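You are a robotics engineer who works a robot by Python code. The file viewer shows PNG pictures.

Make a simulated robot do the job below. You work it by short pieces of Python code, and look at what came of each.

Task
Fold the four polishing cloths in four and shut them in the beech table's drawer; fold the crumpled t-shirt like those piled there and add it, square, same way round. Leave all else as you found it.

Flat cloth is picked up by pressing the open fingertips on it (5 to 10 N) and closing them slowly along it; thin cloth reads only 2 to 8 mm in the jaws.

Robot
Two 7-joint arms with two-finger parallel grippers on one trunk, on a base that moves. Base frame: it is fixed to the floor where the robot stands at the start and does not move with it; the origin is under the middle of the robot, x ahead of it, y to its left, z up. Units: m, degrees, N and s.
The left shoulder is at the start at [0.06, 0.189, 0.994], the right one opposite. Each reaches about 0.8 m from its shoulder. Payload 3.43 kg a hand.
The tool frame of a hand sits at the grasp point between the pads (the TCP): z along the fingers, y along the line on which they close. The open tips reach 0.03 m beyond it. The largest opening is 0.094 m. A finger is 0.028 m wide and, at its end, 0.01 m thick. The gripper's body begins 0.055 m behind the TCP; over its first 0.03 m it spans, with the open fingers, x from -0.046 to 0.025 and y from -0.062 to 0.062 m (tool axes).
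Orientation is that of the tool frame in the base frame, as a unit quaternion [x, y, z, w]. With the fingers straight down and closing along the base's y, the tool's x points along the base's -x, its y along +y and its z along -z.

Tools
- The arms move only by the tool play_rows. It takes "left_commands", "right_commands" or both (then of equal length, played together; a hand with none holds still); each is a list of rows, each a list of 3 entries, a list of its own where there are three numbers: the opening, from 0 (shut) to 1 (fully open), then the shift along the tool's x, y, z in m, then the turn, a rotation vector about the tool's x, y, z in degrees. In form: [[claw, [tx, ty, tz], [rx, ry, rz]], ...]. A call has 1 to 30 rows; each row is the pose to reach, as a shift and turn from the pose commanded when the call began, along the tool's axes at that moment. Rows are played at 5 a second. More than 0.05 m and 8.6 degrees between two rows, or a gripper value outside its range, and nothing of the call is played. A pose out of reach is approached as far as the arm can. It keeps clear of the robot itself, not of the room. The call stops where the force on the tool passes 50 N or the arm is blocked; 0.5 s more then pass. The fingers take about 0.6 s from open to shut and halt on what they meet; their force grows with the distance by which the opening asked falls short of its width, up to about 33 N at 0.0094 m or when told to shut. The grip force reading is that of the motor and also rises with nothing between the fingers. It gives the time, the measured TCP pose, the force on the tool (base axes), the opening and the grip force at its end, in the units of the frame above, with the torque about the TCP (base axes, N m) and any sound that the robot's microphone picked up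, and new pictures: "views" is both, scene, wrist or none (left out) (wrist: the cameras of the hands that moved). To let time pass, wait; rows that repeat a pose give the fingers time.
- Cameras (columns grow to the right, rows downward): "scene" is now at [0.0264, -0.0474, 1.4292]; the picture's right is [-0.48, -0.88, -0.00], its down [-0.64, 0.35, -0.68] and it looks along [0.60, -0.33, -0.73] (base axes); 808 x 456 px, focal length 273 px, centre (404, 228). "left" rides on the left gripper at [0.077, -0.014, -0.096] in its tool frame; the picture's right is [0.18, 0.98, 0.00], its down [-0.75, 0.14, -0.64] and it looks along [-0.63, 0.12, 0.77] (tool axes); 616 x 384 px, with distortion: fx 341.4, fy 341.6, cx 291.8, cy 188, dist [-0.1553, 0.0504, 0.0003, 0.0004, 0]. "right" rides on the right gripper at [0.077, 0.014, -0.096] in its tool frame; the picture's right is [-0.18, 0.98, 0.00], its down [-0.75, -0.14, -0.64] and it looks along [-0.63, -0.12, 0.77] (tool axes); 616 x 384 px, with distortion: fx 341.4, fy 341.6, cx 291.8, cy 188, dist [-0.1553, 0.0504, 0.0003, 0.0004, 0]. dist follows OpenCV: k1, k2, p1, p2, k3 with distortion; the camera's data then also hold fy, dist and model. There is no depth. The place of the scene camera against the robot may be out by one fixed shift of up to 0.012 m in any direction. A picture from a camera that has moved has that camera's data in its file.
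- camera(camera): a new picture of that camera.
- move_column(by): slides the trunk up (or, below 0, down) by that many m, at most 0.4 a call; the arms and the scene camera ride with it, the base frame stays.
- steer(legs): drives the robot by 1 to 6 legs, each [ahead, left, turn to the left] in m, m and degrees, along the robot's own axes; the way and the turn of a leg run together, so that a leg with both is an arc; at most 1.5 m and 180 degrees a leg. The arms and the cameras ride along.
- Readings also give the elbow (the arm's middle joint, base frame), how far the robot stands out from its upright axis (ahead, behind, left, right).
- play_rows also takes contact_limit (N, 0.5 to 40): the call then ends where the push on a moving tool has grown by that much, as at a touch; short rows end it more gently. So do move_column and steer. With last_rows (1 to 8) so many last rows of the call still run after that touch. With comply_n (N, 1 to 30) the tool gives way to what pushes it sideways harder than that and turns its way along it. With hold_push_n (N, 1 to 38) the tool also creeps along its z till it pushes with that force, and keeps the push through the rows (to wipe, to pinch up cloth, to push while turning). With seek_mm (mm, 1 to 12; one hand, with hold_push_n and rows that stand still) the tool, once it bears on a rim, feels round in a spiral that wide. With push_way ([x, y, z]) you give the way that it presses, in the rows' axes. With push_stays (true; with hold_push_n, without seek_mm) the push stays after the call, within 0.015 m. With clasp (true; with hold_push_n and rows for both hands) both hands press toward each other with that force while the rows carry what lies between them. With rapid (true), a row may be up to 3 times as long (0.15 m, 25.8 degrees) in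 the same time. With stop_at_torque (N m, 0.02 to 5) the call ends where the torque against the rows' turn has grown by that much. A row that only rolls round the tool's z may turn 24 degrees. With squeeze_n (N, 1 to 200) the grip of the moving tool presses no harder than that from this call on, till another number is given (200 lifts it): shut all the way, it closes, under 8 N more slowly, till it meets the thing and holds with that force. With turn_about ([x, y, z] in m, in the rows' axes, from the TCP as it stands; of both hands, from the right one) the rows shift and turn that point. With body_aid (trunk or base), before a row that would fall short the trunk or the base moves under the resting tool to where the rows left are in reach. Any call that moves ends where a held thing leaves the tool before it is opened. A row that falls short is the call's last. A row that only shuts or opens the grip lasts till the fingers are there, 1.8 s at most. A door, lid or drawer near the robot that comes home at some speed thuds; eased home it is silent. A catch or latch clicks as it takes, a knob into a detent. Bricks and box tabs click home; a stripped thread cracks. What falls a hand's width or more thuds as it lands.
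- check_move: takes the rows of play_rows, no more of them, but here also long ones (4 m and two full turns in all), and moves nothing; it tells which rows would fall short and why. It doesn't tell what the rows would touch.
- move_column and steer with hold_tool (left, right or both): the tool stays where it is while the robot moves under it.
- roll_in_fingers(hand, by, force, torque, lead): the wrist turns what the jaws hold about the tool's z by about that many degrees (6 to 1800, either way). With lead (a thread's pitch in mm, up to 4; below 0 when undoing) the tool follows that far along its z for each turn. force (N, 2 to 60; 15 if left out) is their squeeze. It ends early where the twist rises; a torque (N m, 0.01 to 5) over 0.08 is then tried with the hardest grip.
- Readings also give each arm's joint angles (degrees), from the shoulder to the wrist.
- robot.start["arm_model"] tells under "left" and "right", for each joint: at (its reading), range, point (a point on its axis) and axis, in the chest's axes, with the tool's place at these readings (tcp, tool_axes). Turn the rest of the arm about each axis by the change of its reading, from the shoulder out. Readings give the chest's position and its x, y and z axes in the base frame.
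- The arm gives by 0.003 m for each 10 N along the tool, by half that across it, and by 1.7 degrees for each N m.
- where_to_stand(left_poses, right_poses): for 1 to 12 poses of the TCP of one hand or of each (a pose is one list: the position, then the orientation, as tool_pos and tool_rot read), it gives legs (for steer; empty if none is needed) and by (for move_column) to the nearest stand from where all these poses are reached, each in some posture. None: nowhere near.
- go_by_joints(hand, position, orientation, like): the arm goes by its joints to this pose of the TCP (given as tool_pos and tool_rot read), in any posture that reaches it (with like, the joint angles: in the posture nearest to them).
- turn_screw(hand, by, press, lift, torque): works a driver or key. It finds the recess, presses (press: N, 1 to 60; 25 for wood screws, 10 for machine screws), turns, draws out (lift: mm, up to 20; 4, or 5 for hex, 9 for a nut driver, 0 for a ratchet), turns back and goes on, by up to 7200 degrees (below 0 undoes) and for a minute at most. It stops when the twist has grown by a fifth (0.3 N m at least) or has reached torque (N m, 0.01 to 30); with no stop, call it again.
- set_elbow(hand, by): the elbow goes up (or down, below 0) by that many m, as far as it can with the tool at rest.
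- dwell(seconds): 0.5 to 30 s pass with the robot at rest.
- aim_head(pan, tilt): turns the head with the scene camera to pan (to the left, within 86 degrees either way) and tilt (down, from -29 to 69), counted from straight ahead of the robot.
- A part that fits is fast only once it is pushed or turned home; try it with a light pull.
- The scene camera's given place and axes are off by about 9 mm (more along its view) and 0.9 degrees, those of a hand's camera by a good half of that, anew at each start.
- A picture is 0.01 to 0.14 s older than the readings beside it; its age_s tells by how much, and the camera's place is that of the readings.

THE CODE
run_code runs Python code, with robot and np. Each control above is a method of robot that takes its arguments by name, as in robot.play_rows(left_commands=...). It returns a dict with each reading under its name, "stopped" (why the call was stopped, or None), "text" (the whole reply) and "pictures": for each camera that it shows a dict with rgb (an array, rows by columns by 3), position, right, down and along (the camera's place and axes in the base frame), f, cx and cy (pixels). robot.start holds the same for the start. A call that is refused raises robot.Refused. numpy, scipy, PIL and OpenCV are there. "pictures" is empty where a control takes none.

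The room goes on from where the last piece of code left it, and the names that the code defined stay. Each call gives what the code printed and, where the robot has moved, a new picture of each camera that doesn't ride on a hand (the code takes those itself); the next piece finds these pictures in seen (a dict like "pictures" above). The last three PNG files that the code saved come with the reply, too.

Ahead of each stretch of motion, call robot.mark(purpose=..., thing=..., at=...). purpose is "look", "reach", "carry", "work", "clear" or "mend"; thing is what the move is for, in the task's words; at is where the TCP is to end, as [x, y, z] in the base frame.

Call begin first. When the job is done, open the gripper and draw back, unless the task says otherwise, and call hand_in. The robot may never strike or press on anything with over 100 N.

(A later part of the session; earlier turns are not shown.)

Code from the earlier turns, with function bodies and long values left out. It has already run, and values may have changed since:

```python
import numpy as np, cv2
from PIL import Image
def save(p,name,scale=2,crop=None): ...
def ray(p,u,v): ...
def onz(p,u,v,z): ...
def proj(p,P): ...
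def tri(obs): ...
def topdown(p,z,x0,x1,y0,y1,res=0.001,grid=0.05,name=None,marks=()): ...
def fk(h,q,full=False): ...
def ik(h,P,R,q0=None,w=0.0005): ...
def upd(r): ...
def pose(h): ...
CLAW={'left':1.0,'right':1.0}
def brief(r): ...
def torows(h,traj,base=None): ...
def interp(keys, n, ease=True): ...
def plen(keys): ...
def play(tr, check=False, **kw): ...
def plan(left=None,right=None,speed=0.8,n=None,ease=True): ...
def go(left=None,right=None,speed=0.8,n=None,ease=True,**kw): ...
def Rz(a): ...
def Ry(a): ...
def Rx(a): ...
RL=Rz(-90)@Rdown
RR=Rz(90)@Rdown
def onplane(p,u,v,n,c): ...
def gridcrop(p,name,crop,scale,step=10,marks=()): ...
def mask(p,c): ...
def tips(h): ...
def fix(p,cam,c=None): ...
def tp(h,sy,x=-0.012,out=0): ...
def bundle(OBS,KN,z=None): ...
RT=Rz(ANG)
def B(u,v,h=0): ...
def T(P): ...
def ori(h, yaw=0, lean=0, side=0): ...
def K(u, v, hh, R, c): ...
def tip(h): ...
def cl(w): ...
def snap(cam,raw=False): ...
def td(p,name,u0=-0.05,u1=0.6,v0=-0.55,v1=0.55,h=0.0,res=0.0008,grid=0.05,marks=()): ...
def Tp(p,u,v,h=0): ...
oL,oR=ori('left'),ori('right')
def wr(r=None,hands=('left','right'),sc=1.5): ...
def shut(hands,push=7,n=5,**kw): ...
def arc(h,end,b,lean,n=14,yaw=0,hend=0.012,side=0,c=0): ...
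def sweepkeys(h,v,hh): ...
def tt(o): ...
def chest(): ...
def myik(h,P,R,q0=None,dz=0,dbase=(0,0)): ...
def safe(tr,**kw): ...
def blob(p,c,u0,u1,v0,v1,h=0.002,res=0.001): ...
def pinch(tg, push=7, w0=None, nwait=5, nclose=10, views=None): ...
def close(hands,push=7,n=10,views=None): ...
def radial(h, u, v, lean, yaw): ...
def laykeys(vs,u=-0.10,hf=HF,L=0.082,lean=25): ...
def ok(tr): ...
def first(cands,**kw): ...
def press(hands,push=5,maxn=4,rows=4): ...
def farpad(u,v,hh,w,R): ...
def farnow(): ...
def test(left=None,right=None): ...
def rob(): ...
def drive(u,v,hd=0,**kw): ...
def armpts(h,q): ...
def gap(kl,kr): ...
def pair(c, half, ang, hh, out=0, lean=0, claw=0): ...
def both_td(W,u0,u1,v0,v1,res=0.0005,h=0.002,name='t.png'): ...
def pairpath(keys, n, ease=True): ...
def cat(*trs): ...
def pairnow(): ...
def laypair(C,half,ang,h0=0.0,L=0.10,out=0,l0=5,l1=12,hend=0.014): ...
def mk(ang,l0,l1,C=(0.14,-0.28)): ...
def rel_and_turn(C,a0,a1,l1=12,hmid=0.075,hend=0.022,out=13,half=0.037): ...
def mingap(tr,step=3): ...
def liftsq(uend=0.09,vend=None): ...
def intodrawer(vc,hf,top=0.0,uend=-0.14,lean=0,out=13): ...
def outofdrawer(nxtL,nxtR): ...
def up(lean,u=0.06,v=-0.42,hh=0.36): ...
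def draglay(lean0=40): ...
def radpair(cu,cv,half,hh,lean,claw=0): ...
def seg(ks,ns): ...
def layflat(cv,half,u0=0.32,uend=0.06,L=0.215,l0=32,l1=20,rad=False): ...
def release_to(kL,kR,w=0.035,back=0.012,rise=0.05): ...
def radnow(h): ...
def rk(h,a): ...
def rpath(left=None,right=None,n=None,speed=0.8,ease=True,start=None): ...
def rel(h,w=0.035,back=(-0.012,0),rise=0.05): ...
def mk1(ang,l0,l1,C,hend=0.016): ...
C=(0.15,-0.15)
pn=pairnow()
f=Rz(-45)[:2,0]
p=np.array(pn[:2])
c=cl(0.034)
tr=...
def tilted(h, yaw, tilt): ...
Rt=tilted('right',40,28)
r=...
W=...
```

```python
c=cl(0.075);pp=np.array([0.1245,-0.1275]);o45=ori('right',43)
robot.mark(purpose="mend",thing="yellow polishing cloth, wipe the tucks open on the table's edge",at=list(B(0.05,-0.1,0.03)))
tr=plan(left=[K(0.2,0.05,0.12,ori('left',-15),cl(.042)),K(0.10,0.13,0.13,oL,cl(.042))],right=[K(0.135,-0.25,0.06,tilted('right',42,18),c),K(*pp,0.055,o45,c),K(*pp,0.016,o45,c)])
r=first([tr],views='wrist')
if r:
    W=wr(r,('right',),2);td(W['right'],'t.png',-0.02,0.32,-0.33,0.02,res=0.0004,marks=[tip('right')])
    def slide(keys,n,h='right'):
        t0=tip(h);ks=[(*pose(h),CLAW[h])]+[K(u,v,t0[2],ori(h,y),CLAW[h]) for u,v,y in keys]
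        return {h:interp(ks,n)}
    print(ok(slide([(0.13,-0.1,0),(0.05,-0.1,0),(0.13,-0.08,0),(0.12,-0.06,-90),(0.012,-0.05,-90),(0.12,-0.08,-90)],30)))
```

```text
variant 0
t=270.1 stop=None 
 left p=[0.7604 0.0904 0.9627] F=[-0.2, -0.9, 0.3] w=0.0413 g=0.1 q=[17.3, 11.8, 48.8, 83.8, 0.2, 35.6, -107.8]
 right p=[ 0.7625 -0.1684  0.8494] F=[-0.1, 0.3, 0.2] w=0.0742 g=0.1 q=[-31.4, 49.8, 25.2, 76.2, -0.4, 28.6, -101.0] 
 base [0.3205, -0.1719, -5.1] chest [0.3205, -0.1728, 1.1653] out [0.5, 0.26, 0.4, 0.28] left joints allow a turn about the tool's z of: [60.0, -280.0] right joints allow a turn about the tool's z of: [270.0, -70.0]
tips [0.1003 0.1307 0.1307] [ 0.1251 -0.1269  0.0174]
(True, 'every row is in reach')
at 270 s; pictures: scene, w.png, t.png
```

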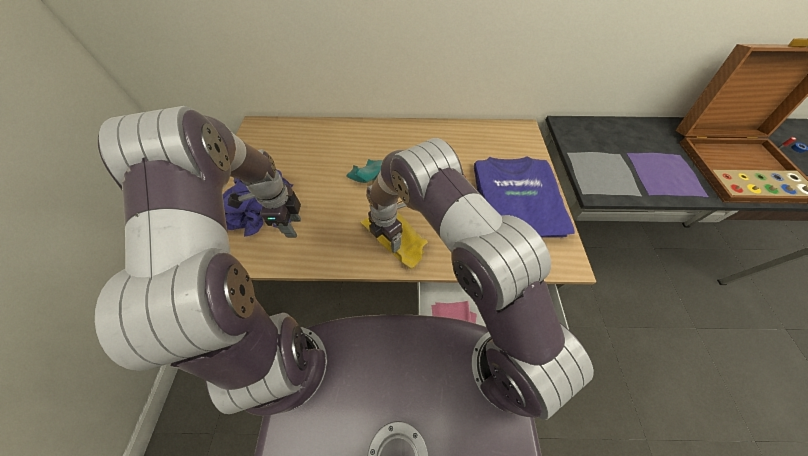

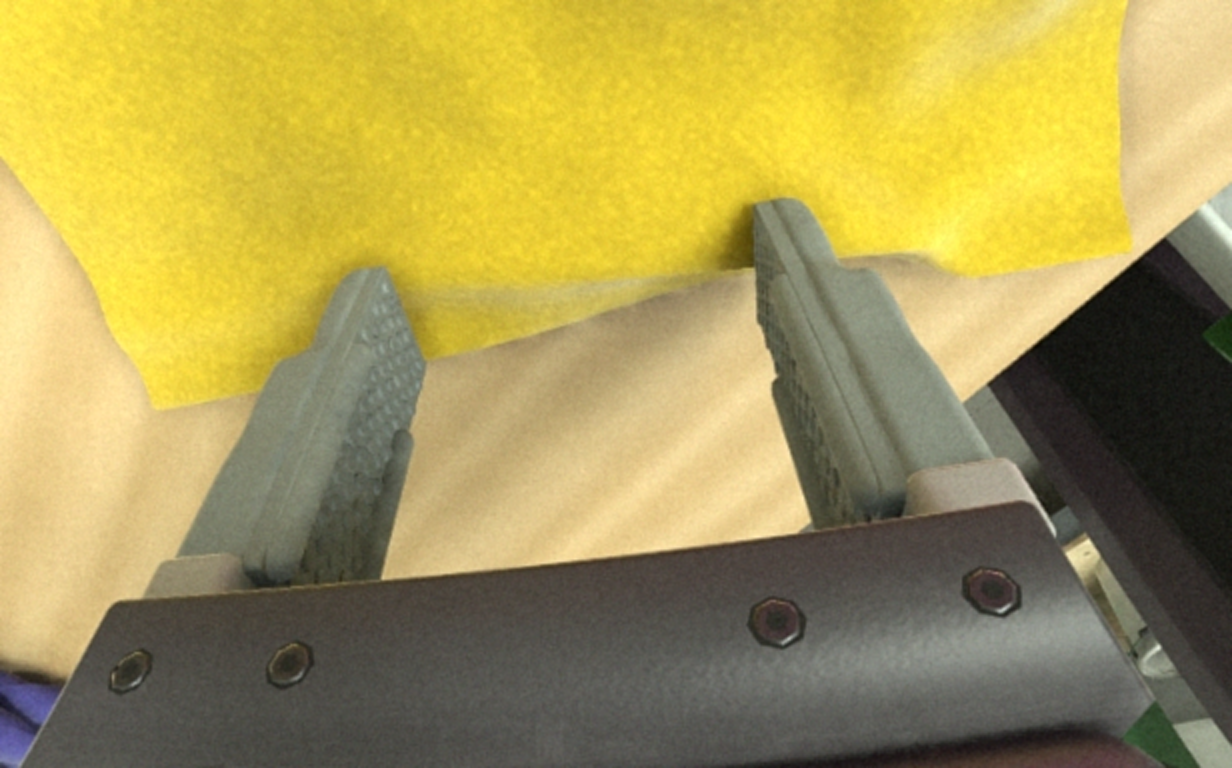

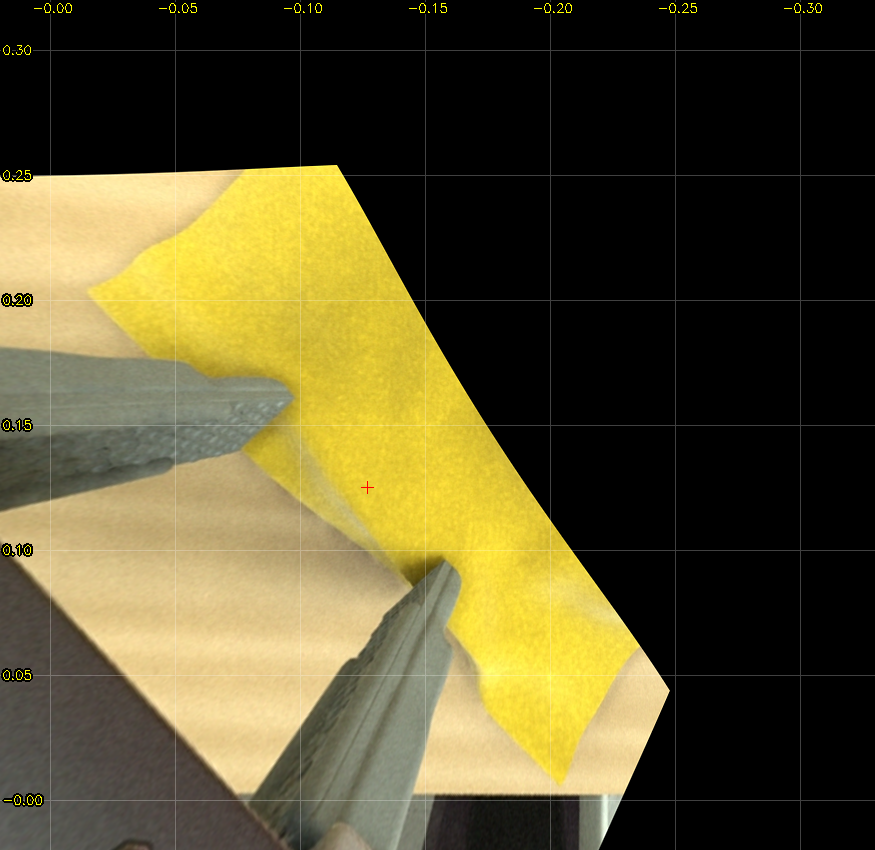

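```python
tr=plan(right=[K(0.128,-0.131,0.007,o45,c)],n=2,ease=False);tr['right']+=[tr['right'][-1]]*5
r=play(tr,hold_push_n=6);print(tip('right'),r['right_wrist_force'],r['right_torque'])
r=play(slide([(0.135,-0.10,0),(0.052,-0.09,0)],14),hold_push_n=5,views='both');brief(r);print(tip('right'))
W=wr(r);save(r['pictures']['scene'],'a.png',6,(320,200,460,310))
```

```text
[ 0.1277 -0.1311  0.0009] [-0.9, 0.3, 5.2] [-0.04, -0.03, 0.02]
t=275.1 stop=None 
 left p=[0.7602 0.0904 0.9628] F=[-0.1, -0.9, 0.3] w=0.0413 g=0.0 q=[17.3, 11.9, 48.8, 83.7, 0.2, 35.6, -107.7]
 right p=[ 0.6937 -0.1253  0.833 ] F=[1.4, -0.1, 5.3] w=0.0742 g=0.5 q=[-40.9, 46.4, 30.1, 82.3, 0.5, 20.9, -49.8] 
 base [0.3205, -0.1719, -5.1] chest [0.3199, -0.1727, 1.1652] out [0.47, 0.26, 0.4, 0.28] right joints allow a turn about the tool's z of: [220.0, -120.0]
[ 0.0527 -0.0898  0.001 ]
at 276 s; pictures: scene, w.png, a.png
```

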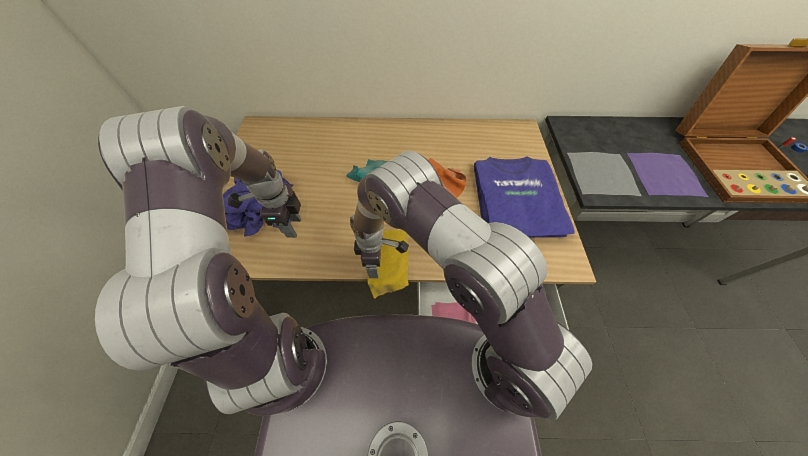

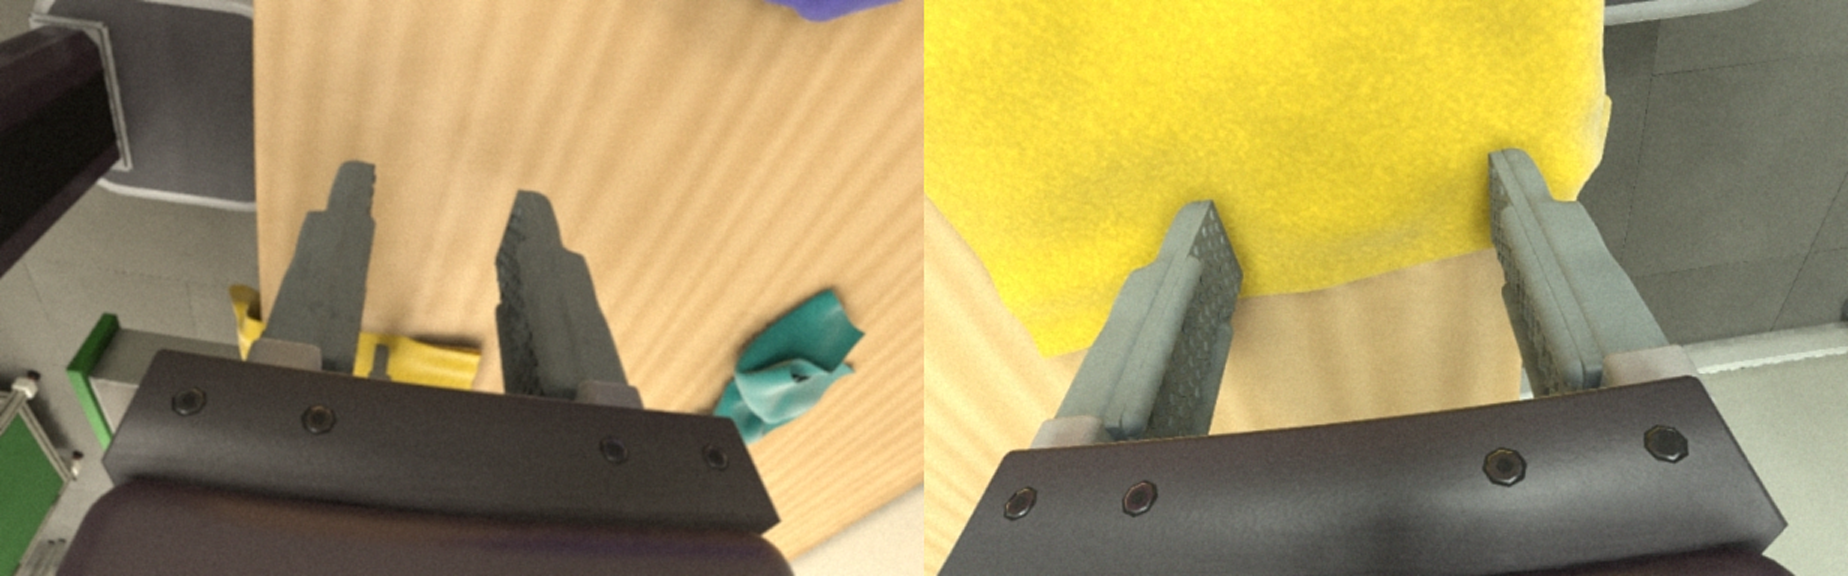

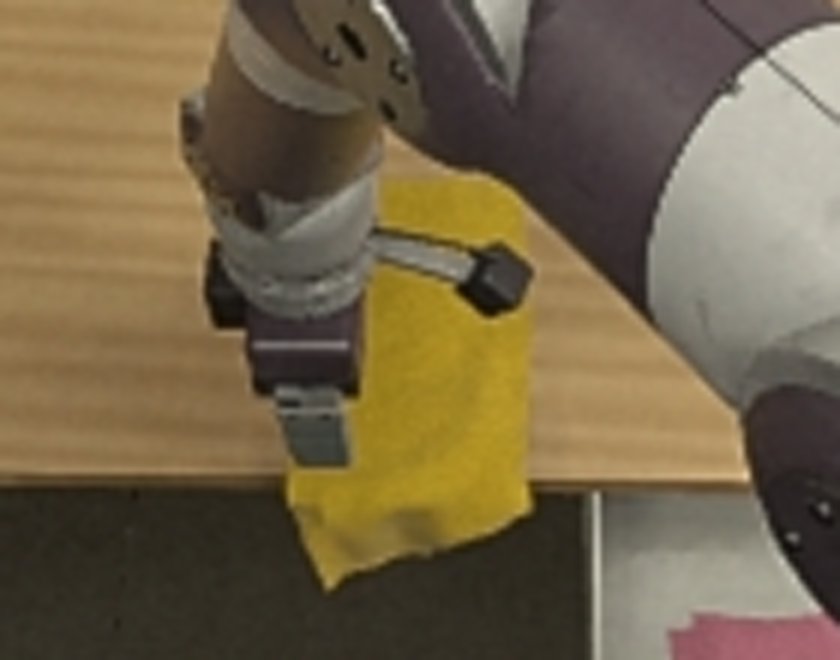

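```python
r=play(slide([(0.048,-0.09,-25),(0.12,-0.08,-25)],12),hold_push_n=5,views='scene');brief(r)
save(r['pictures']['scene'],'a.png',6,(320,200,460,310))
```

```text
t=278.5 stop=None 
 left p=[0.7602 0.0903 0.9628] F=[-0.3, -0.7, 0.3] w=0.0413 g=0.0 q=[17.3, 11.9, 48.8, 83.7, 0.2, 35.6, -107.7]
 right p=[ 0.7608 -0.1217  0.833 ] F=[-1.8, -0.1, 5.8] w=0.0742 g=0.1 q=[-36.5, 56.5, 22.5, 69.0, -0.3, 32.3, -27.9] 
 base [0.3205, -0.1719, -5.1] chest [0.3199, -0.1729, 1.1652] out [0.49, 0.26, 0.4, 0.28] right joints allow a turn about the tool's z of: [200.0, -140.0]
at 278 s; pictures: scene, a.png
```

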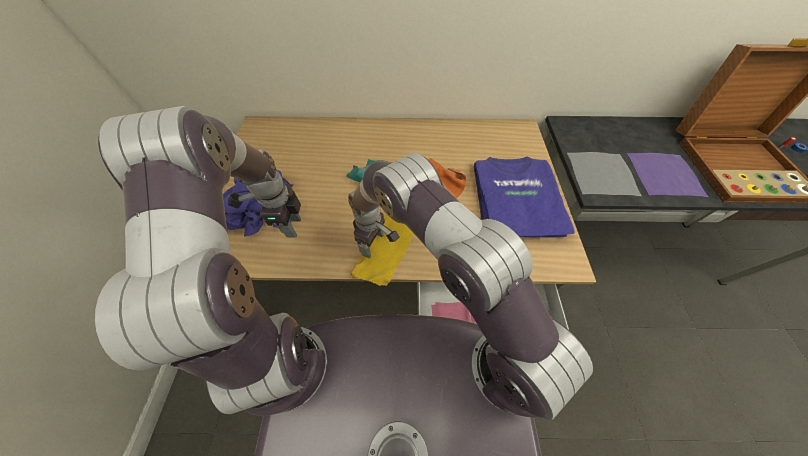

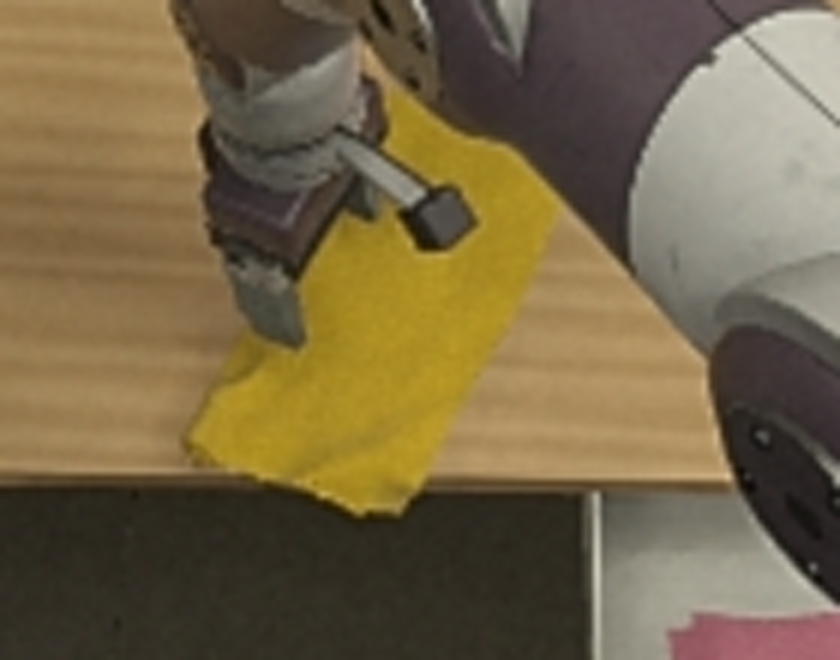

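```python
r=play(slide([(0.152,-0.075,-28),(0.135,-0.06,-90),(0.014,-0.05,-90)],20),hold_push_n=5,views='both');brief(r);print(tip('right'))
W=wr(r);save(r['pictures']['scene'],'a.png',6,(300,210,460,310))
```

```text
t=283.0 stop=None 
 left p=[0.7604 0.0903 0.9627] F=[-0.3, -0.6, 0.3] w=0.0413 g=0.1 q=[17.3, 11.9, 48.8, 83.7, 0.1, 35.7, -107.7]
 right p=[ 0.6585 -0.0824  0.8332] F=[0.8, 0.1, 3.9] w=0.0742 g=0.1 q=[-48.7, 46.5, 30.2, 81.7, 0.3, 21.7, 48.4] 
 base [0.3205, -0.1719, -5.1] chest [0.3199, -0.1726, 1.1652] out [0.47, 0.26, 0.4, 0.28] right joints allow a turn about the tool's z of: [120.0, -220.0]
[ 0.0137 -0.0503  0.0012]
at 284 s; pictures: scene, w.png, a.png
```

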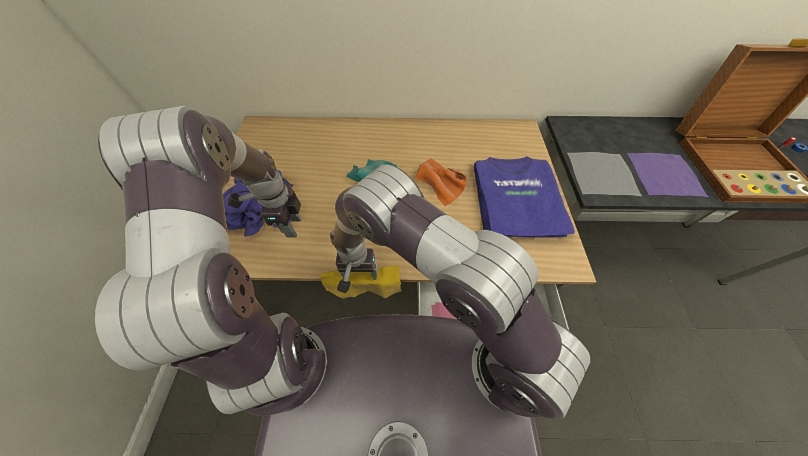

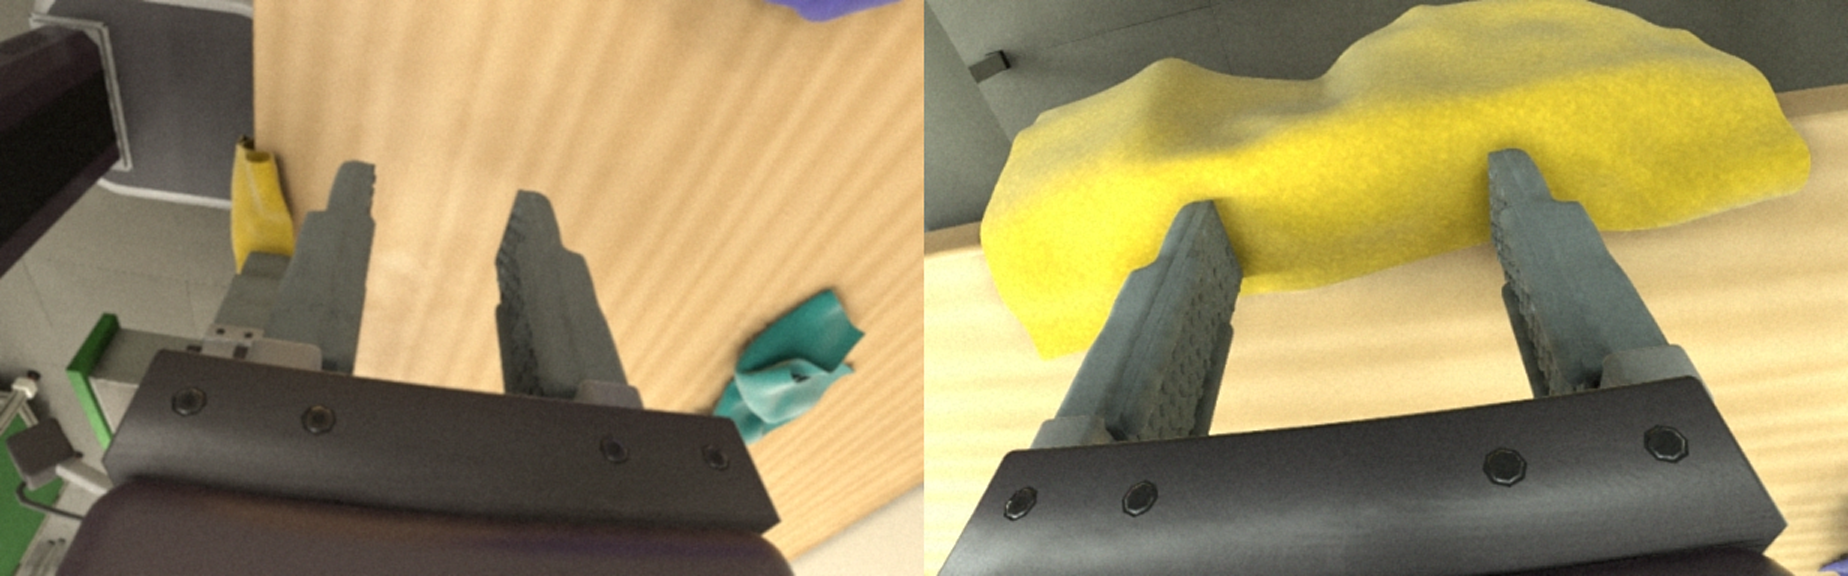

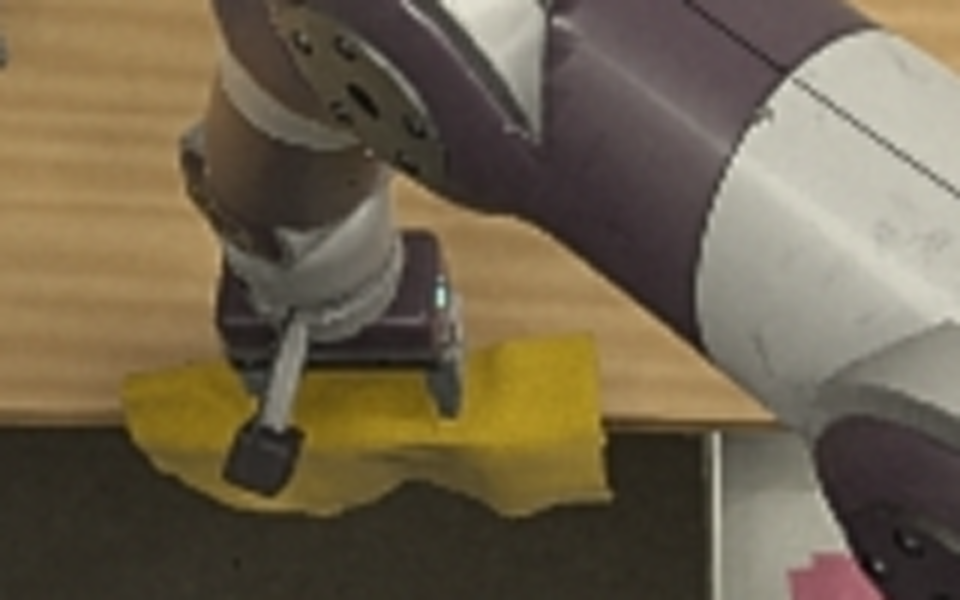

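```python
r=play(slide([(0.17,-0.08,-90)],11),hold_push_n=5);brief(r);print(tip('right'))
r=first([rpath(right=[[0.17,-0.085,0.05,0,-90,c],[0.13,-0.2,0.10,0,-50,c]])],views='both')
W=wr(r);td(fix(r['pictures']['scene'],'scene'),'s.png',-0.02,0.3,-0.3,0.15,res=0.0004)
```

```text
t=286.7 stop=None 
 left p=[0.7602 0.0904 0.9628] F=[-0.1, -0.9, 0.3] w=0.0413 g=0.0 q=[17.3, 11.8, 48.8, 83.7, 0.2, 35.6, -107.7]
 right p=[ 0.8107 -0.1252  0.8328] F=[-2.0, 0.8, 6.2] w=0.0742 g=0.0 q=[-33.2, 65.3, 16.5, 57.4, 0.1, 41.2, 33.2] 
 base [0.3205, -0.1719, -5.1] chest [0.32, -0.1728, 1.1652] out [0.54, 0.26, 0.4, 0.28] right joints allow a turn about the tool's z of: [140.0, -200.0]
[ 0.169  -0.0798  0.0008]
variant 0
t=289.1 stop=None 
 left p=[0.7606 0.0902 0.9627] F=[-0.3, -0.9, 0.2] w=0.0413 g=0.1 q=[17.4, 11.8, 48.8, 83.7, 0.2, 35.6, -107.8]
 right p=[ 0.7612 -0.2432  0.9301] F=[0.1, 0.4, 0.3] w=0.0742 g=0.2 q=[-22.1, 33.0, 27.3, 87.9, 0.0, 31.2, -17.6] 
 base [0.3205, -0.1719, -5.1] chest [0.3205, -0.1731, 1.1655] out [0.5, 0.26, 0.4, 0.27] right joints allow a turn about the tool's z of: [190.0, -150.0]
tips [0.1005 0.1305 0.1307] [ 0.1305 -0.2014  0.0981]
at 289 s; pictures: scene, w.png, s.png
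```

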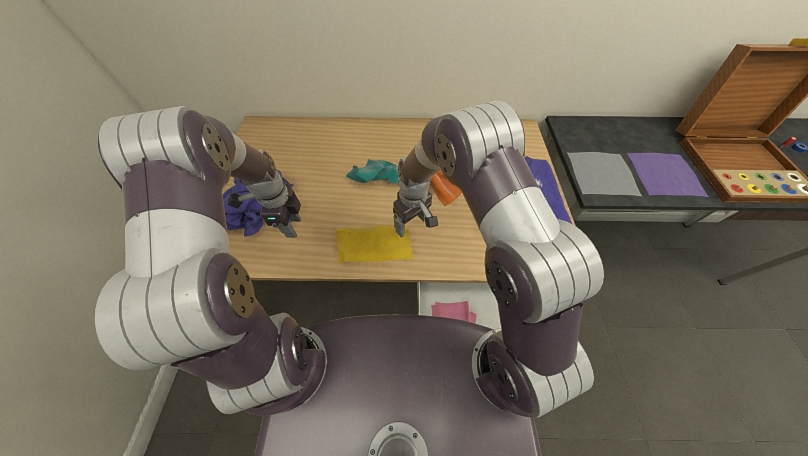

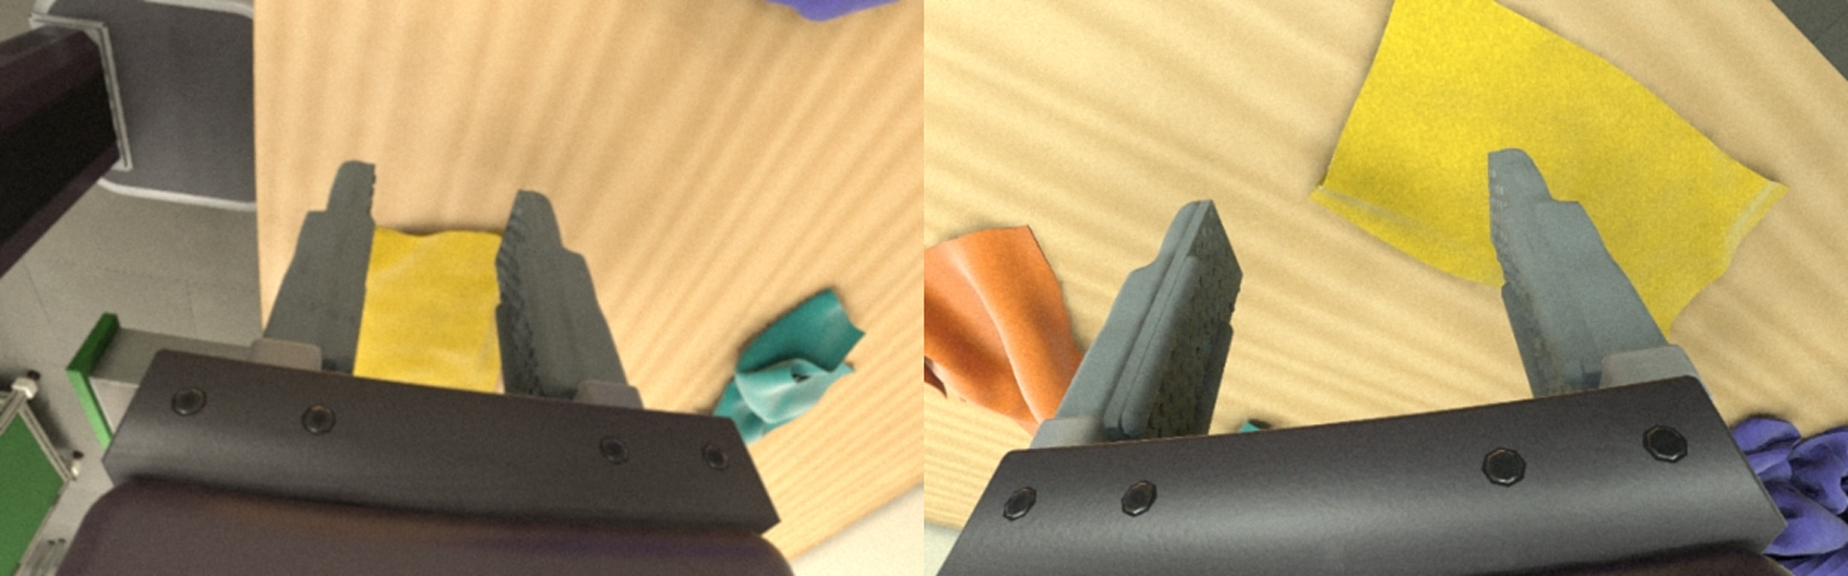

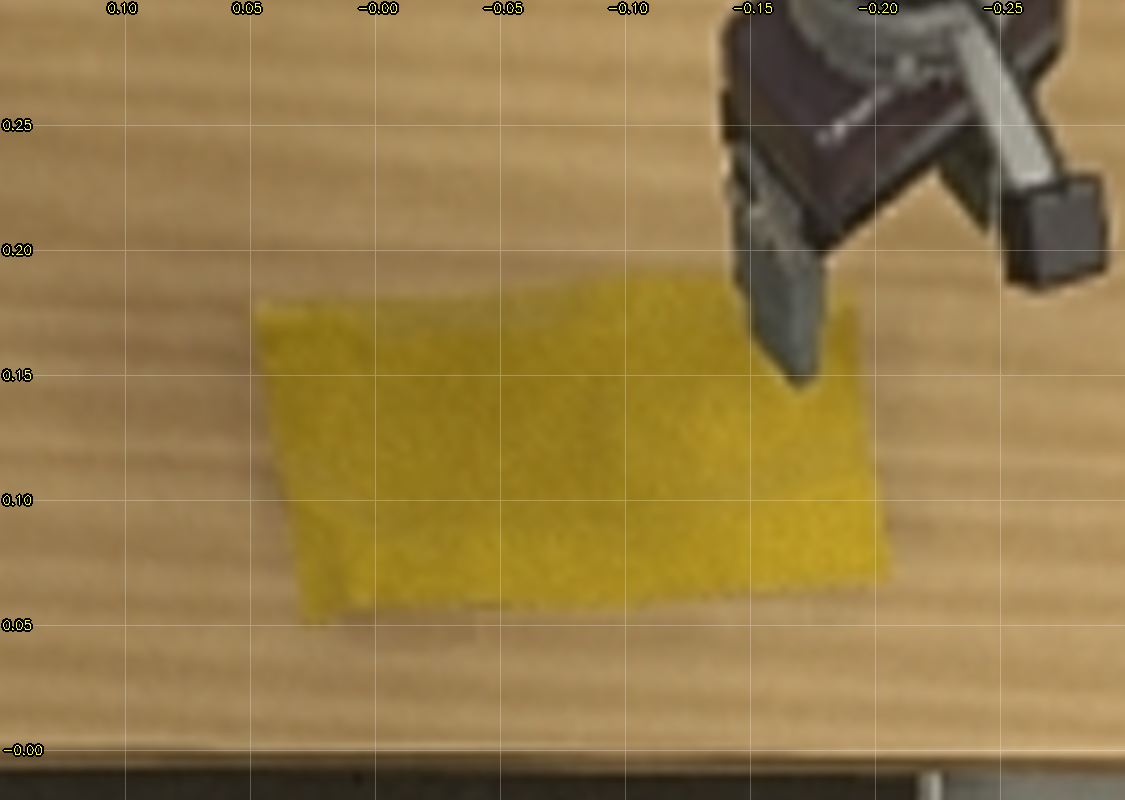

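```python
robot.mark(purpose="work",thing="yellow polishing cloth, turn the strip",at=list(B(0.16,-0.14,0.03)))
r=first([rpath(right=[[0.15,-0.09,0.06,0,-80,c],[0.155,-0.076,0.018,0,-85,c]])])
tr=plan(right=[K(0.155,-0.076,0.007,ori('right',-85),c)],n=2,ease=False);tr['right']+=[tr['right'][-1]]*5
r=play(tr,hold_push_n=6);print(tip('right'),r['right_wrist_force'])
r=play(slide([(0.165,-0.135,-45)],9),hold_push_n=5);brief(r)
t0=tip('right');C=t0[:2]+Rz(40)[:2,:2]@np.array([0.123-0.155,-0.08+0.076]);print(C)
c=cl(0.042)
a=pair(C,0.06,-45,0.07,8,0,c);e=pair(C,0.037,-45,0.024,13,0,c)
tr=plan(left=[K(0.15,0.05,0.11,ori('left',-20),c),K(0.2,-0.03,0.09,ori('left',-40,0,-5),c),a[0],e[0]],right=[K(t0[0],t0[1],0.045,ori('right',-45),cl(.07)),K(0.11,-0.2,0.07,ori('right',-45,0,5),c),a[1],e[1]],n=16)
print(mingap(tr,1))
```

```text
variant 0
t=290.9 stop=None 
 left p=[0.7606 0.0904 0.9626] F=[-0.3, -0.7, 0.0] w=0.0413 g=0.0 q=[17.3, 11.7, 48.9, 83.8, 0.2, 35.5, -107.7]
 right p=[ 0.7965 -0.1199  0.8495] F=[-0.3, 0.4, 0.3] w=0.0742 g=0.0 q=[-34.5, 59.7, 19.0, 61.9, 0.2, 39.5, 29.6] 
 base [0.3205, -0.1719, -5.1] chest [0.3209, -0.1726, 1.1655] out [0.53, 0.26, 0.4, 0.28] right joints allow a turn about the tool's z of: [140.0, -200.0]
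tips [0.1005 0.1307 0.1306] [ 0.1545 -0.0756  0.0175]
[ 0.1551 -0.0758  0.001 ] [-1.1, 0.1, 5.4]
t=294.7 stop=None 
 left p=[0.7603 0.0905 0.9627] F=[-0.3, -0.7, 0.2] w=0.0413 g=0.1 q=[17.3, 11.8, 48.8, 83.7, 0.2, 35.6, -107.8]
 right p=[ 0.8022 -0.1797  0.8329] F=[-0.7, 1.8, 4.8] w=0.0742 g=0.0 q=[-27.9, 57.2, 22.9, 66.2, -0.1, 33.1, -16.9] 
 base [0.3205, -0.1719, -5.1] chest [0.3202, -0.1727, 1.1655] out [0.53, 0.26, 0.4, 0.28] right joints allow a turn about the tool's z of: [190.0, -150.0]
[ 0.1438 -0.1582]
0.034
at 295 s; pictures: scene
```

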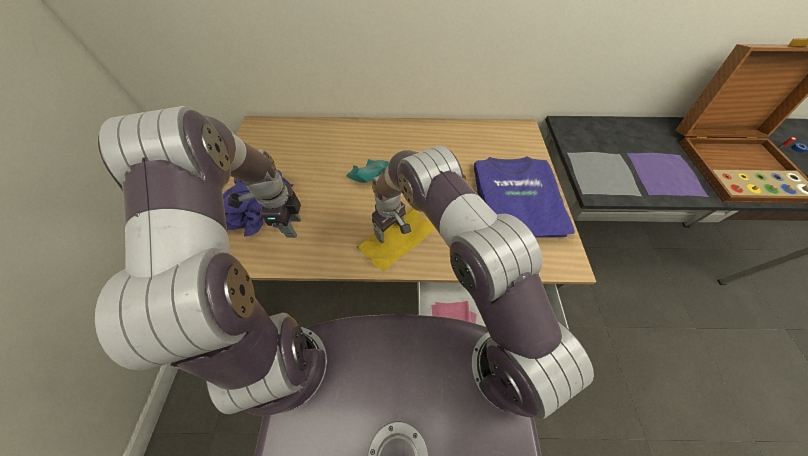

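```python
robot.mark(purpose="reach",thing="yellow polishing cloth, second fold line",at=list(e[0][0]))
r=first([tr],views='wrist')
def tdr(W,C,ang,name='t.png',half=0.16,res=0.0004,h=0.002):
    # top views turned so that the hands' line is horizontal; ticks every 2 cm about C
    ims=[];Rr=Rz(ang)
    for k,p in W.items():
        q=dict(p);q['position']=Rr.T@(T(p['position'])-[C[0],C[1],0])
        for kk in('right','down','along'): q[kk]=Rr.T@RT.T@np.array(p[kk])
        topdown(q,h,-half,half,-half,half,res,0.02,'tmp.jpg',[Rr.T@(tip(x)-[C[0],C[1],0]) for x in('left','right')]);ims.append(np.array(Image.open('tmp.jpg')))
    Image.fromarray(np.concatenate(ims,1)).save(name)
if r: W=wr(r);tdr(W,C,-45)
```

```text
variant 0
t=299.1 stop=None 
 left p=[ 0.8124 -0.1731  0.8542] F=[0.0, -0.8, 0.3] w=0.0413 g=0.1 q=[-13.8, 49.3, 37.1, 54.7, 15.1, 46.9, -132.2]
 right p=[ 0.7447 -0.2295  0.853 ] F=[-0.5, 0.5, 0.4] w=0.0403 g=0.1 q=[-22.1, 29.4, 50.6, 80.6, 34.5, 9.3, -56.6] 
 base [0.3205, -0.1719, -5.1] chest [0.3206, -0.174, 1.1653] out [0.57, 0.26, 0.27, 0.27] left joints allow a turn about the tool's z of: [40.0, -300.0] right joints allow a turn about the tool's z of: [310.0, -140.0]
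tips [ 0.1702 -0.1319  0.023 ] [ 0.1171 -0.1844  0.0218]
at 299 s; pictures: scene, w.png, t.png
```

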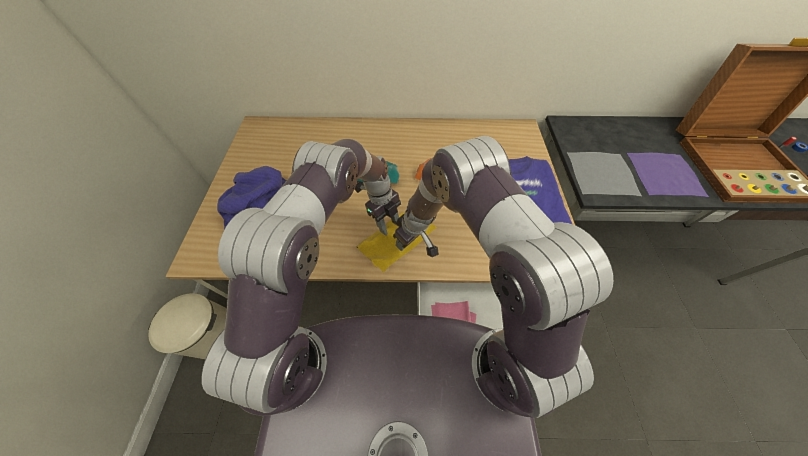

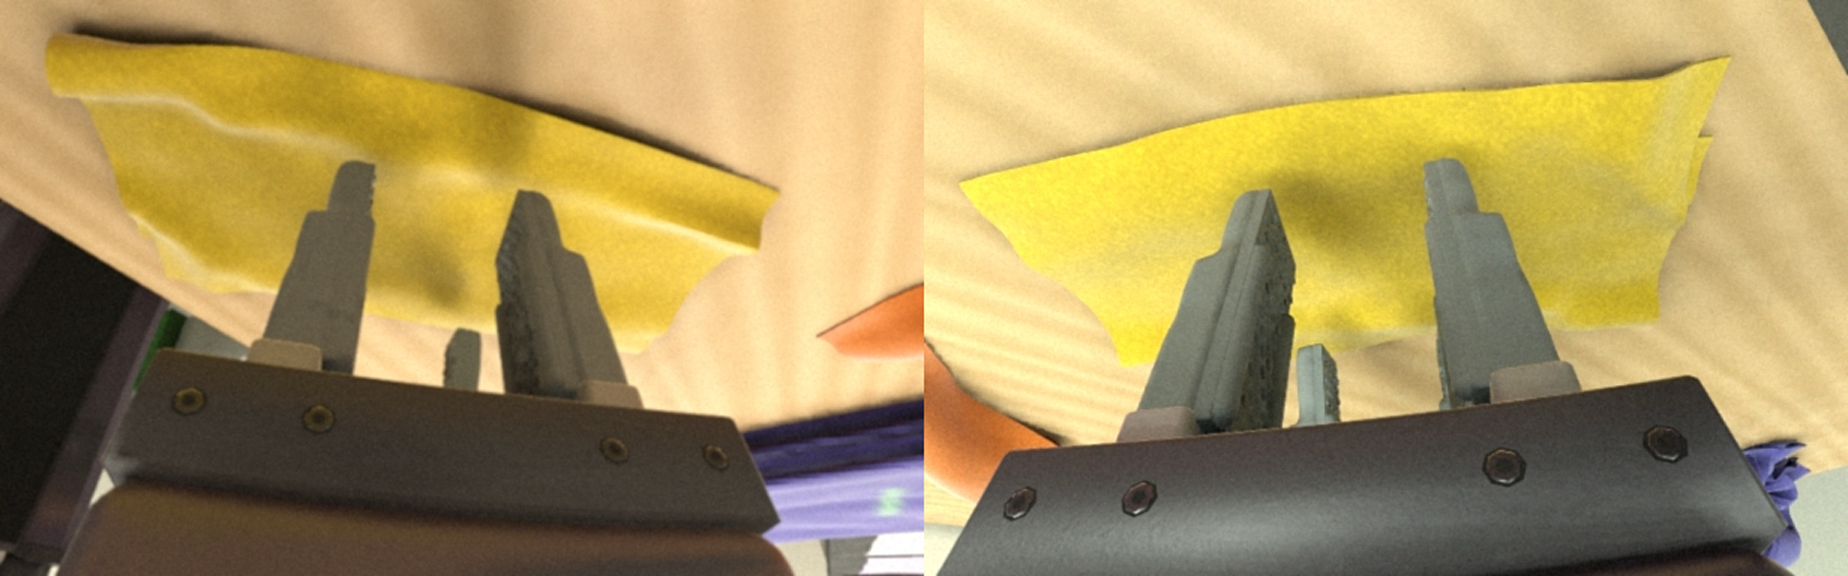

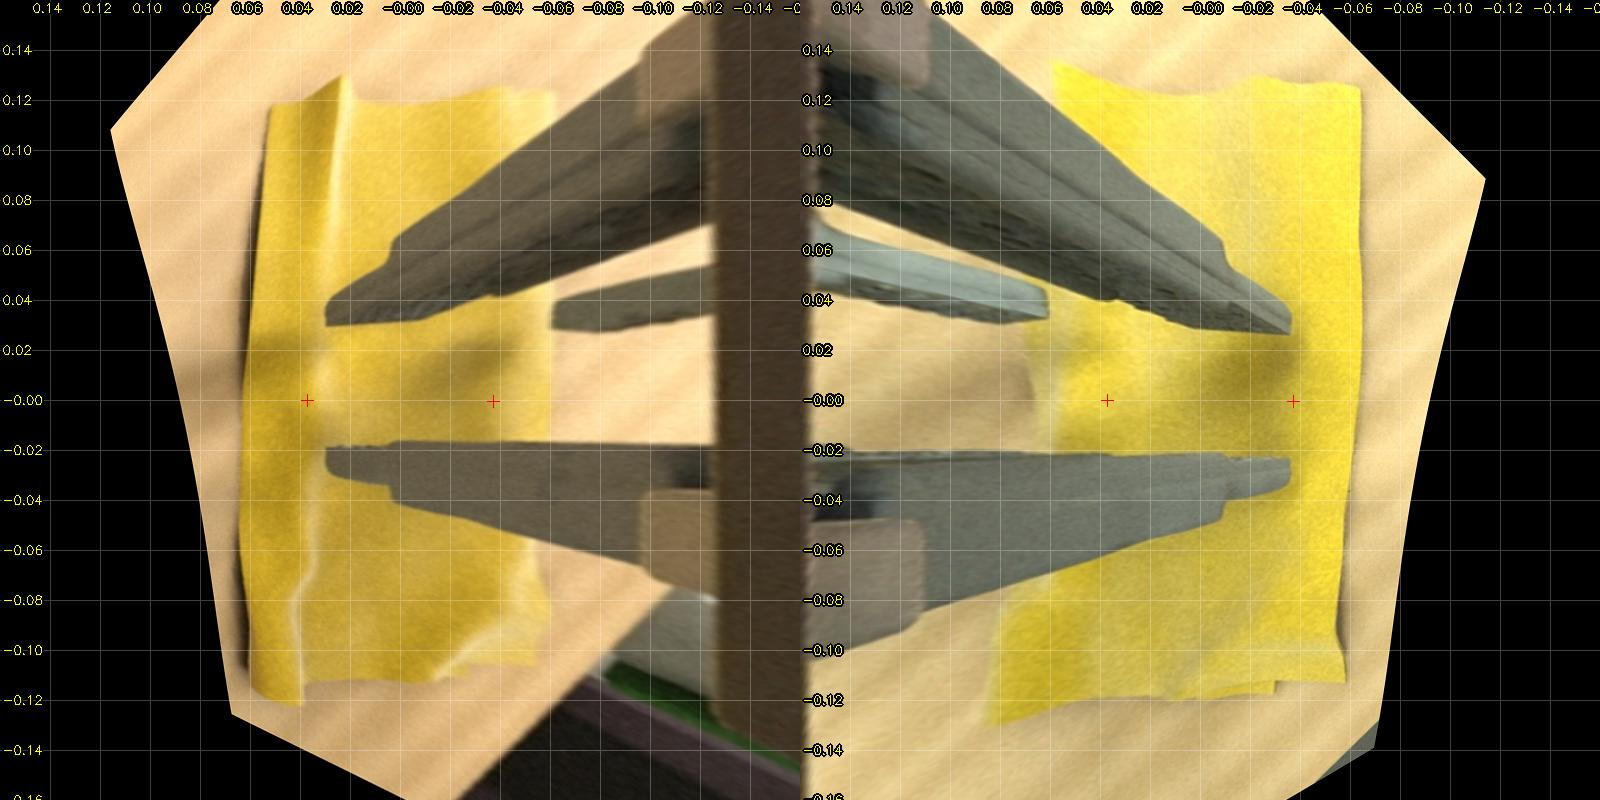

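```python
def pair2(c_,sl,sr,ang,hh,outl,outr,lean=0,claw=0):
    e=Rz(ang)@np.array([0,1,0.])
    Rl=RT@Rz(ang)@Ry(-lean)@Rx(-outl)@RL;Rr=RT@Rz(ang)@Ry(-lean)@Rx(outr)@RR
    return K(c_[0]+sl*e[0],c_[1]+sl*e[1],hh,Rl,claw),K(c_[0]+sr*e[0],c_[1]+sr*e[1],hh,Rr,claw)
C2=C+0.004*Rz(-45)[:2,0]
kl,kr=pair2(C2,0.041,-0.026,-45,0.024,26,2,0,c);print(gap(kl,kr))
r=first([plan([kl],[kr],speed=0.5)])
if r:
    tl,tr_=T(kl[0]+.03*kl[1][:,2]),T(kr[0]+.03*kr[1][:,2])
    r=pinch({'left':(tl[0],tl[1],0.011,kl[1]),'right':(tr_[0],tr_[1],0.006,kr[1])},nclose=4,views='wrist')
    W=wr(r);print(tip('left'),tip('right'))
```

```text
(np.float64(0.02), array([  -9.,   78.,  -12.,   77.,   25.,   55., -144.]), array([-25.,  38.,  42.,  72.,   2.,  26., -22.]))
variant 0
t=300.6 stop=None 
 left p=[ 0.8215 -0.1694  0.8534] F=[0.3, -0.9, 0.1] w=0.0413 g=0.0 q=[-9.4, 65.8, 12.1, 63.0, 23.6, 55.9, -142.0]
 right p=[ 0.7601 -0.2217  0.8562] F=[-0.4, 0.4, 0.2] w=0.0403 g=0.1 q=[-24.8, 45.4, 25.8, 84.9, 1.2, 22.2, -21.4] 
 base [0.3205, -0.1719, -5.1] chest [0.3209, -0.1739, 1.1653] out [0.61, 0.26, 0.26, 0.28] left joints allow a turn about the tool's z of: [30.0, -160.0] right joints allow a turn about the tool's z of: [190.0, -150.0]
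tips [ 0.1752 -0.1314  0.024 ] [ 0.1279 -0.1796  0.0242]
pressed {'left': (array([ 0.1753, -0.1315,  0.0237]), [0.1, -0.8, 0.3]), 'right': (array([ 0.1289, -0.1791,  0.0062]), [-0.5, 0.4, 0.5])}
t=304.0 stop=None 
 left p=[ 0.8216 -0.1692  0.8532] F=[-0.1, -0.8, 0.4] w=0.0304 g=0.0 q=[-9.4, 66.3, 11.2, 63.6, 23.6, 55.9, -142.0]
 right p=[ 0.7606 -0.2217  0.836 ] F=[-0.2, 0.3, 0.4] w=0.0304 g=0.1 q=[-24.7, 48.4, 26.3, 83.0, 1.9, 20.4, -21.8] 
 base [0.3205, -0.1719, -5.1] chest [0.321, -0.1738, 1.1653] out [0.61, 0.26, 0.26, 0.28] left hand out of reach, approached as far as the arm can: row 1 (row 1: joint 6 at its end (1 is at the shoulder); short by 0.0 m and 0.0 degrees) left joints allow a turn about the tool's z of: [30.0, -150.0] right joints allow a turn about the tool's z of: [190.0, -150.0]
[ 0.1752 -0.1312  0.0238] [ 0.1284 -0.1794  0.004 ]
at 304 s; pictures: scene, w.png
```

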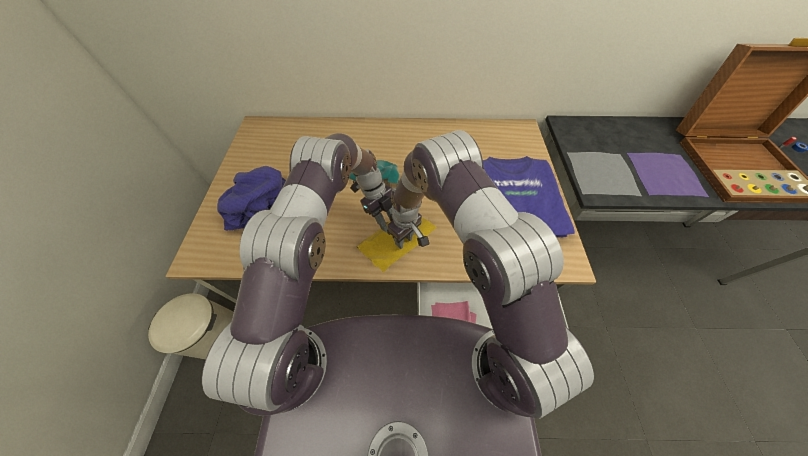

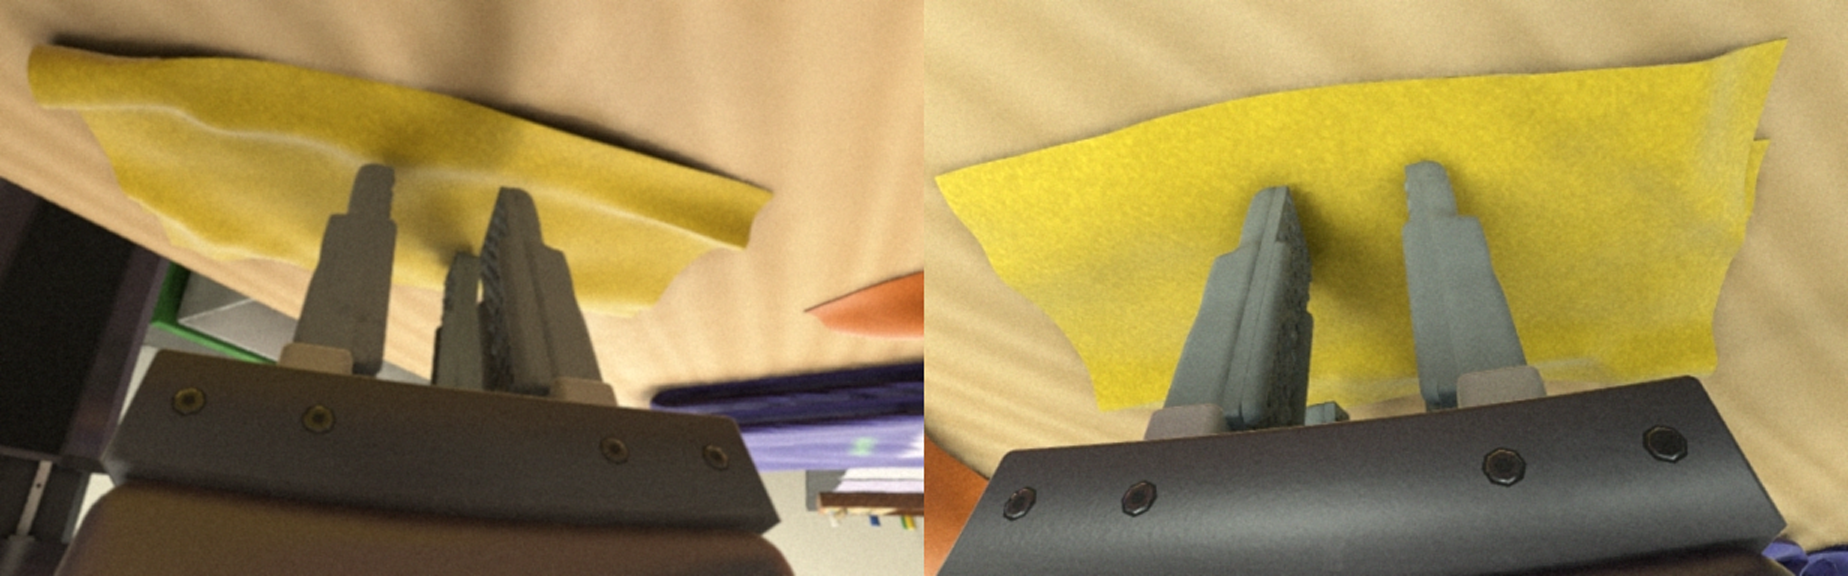

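```python
def pinch(tg,push=7,w0=None,nwait=5,nclose=4,views=None):
    tr=plan(**{h:[K(u,v,hh,R,CLAW[h] if w0 is None else cl(w0))] for h,(u,v,hh,R) in tg.items()},speed=0.3,ease=False)
    for h in tr: tr[h]+=[tr[h][-1]]*nwait
    r=play(tr,hold_push_n=push);good=False
    for _ in range(4):
        if 'out of reach' in r['text'] or r['stopped']: break
        if min(-np.dot(r[h+'_wrist_force'],pose(h)[1][:,2]) for h in tg)>push*0.62: good=True;break
        r=upd(robot.play_rows(**{h+'_commands':[[CLAW[h],[0,0,0],[0,0,0]]]*3 for h in tg},hold_push_n=push))
    print('pressed' if good else 'NOT PRESSED',{h:(tip(h),r[h+'_wrist_force']) for h in tg})
    if not good: brief(r);return None
    return close(list(tg),push,nclose,views)
CLAW['left']=CLAW['right']=cl(.031)
p=rob();r=drive(p[0]+0.05,p[1]+0.02,hold_tool='both');brief(r)
r=pinch({'left':(tl[0],tl[1],0.012,kl[1]),'right':(tr_[0],tr_[1],0.0075,kr[1])},w0=0.042,views='wrist')
W=wr(r);print(tip('left'),tip('right'))
```

```text
stopped None rob [-0.2698 -0.1491 -0.3   ]
t=308.0 stop=None 
 left p=[ 0.8212 -0.1694  0.8531] F=[-0.2, -0.6, 0.4] w=0.0304 g=0.0 q=[-12.9, 58.3, 15.4, 76.9, 28.5, 46.4, -145.2]
 right p=[ 0.7607 -0.2213  0.8363] F=[0.0, 0.3, 0.2] w=0.0304 g=0.1 q=[-25.1, 41.1, 32.3, 93.3, 3.6, 11.5, -23.2] 
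 base [0.3673, -0.1561, -5.3] chest [0.3717, -0.1579, 1.1653] out [0.56, 0.25, 0.27, 0.28]
pressed {'left': (array([ 0.1747, -0.1338,  0.0075]), [0.3, 1.6, 8.5]), 'right': (array([ 0.1282, -0.179 ,  0.0018]), [-0.6, -1.2, 8.4])}
t=311.8 stop=None 
 left p=[ 0.8209 -0.172   0.8367] F=[-0.1, -2.0, 8.1] w=0.0076 g=22.1 q=[-12.4, 62.0, 15.3, 73.7, 30.3, 47.8, -146.7]
 right p=[ 0.7613 -0.2213  0.8338] F=[-0.5, 2.1, 7.0] w=0.0023 g=29.4 q=[-25.1, 41.8, 32.1, 92.6, 2.7, 11.8, -22.3] 
 base [0.3672, -0.1561, -5.3] chest [0.3706, -0.1576, 1.1652] out [0.57, 0.25, 0.27, 0.28] left joints allow a turn about the tool's z of: [20.0, -160.0] right joints allow a turn about the tool's z of: [190.0, -150.0]
[ 0.1742 -0.1348  0.0078] [ 0.129  -0.179   0.0018]
at 312 s; pictures: scene, w.png
```

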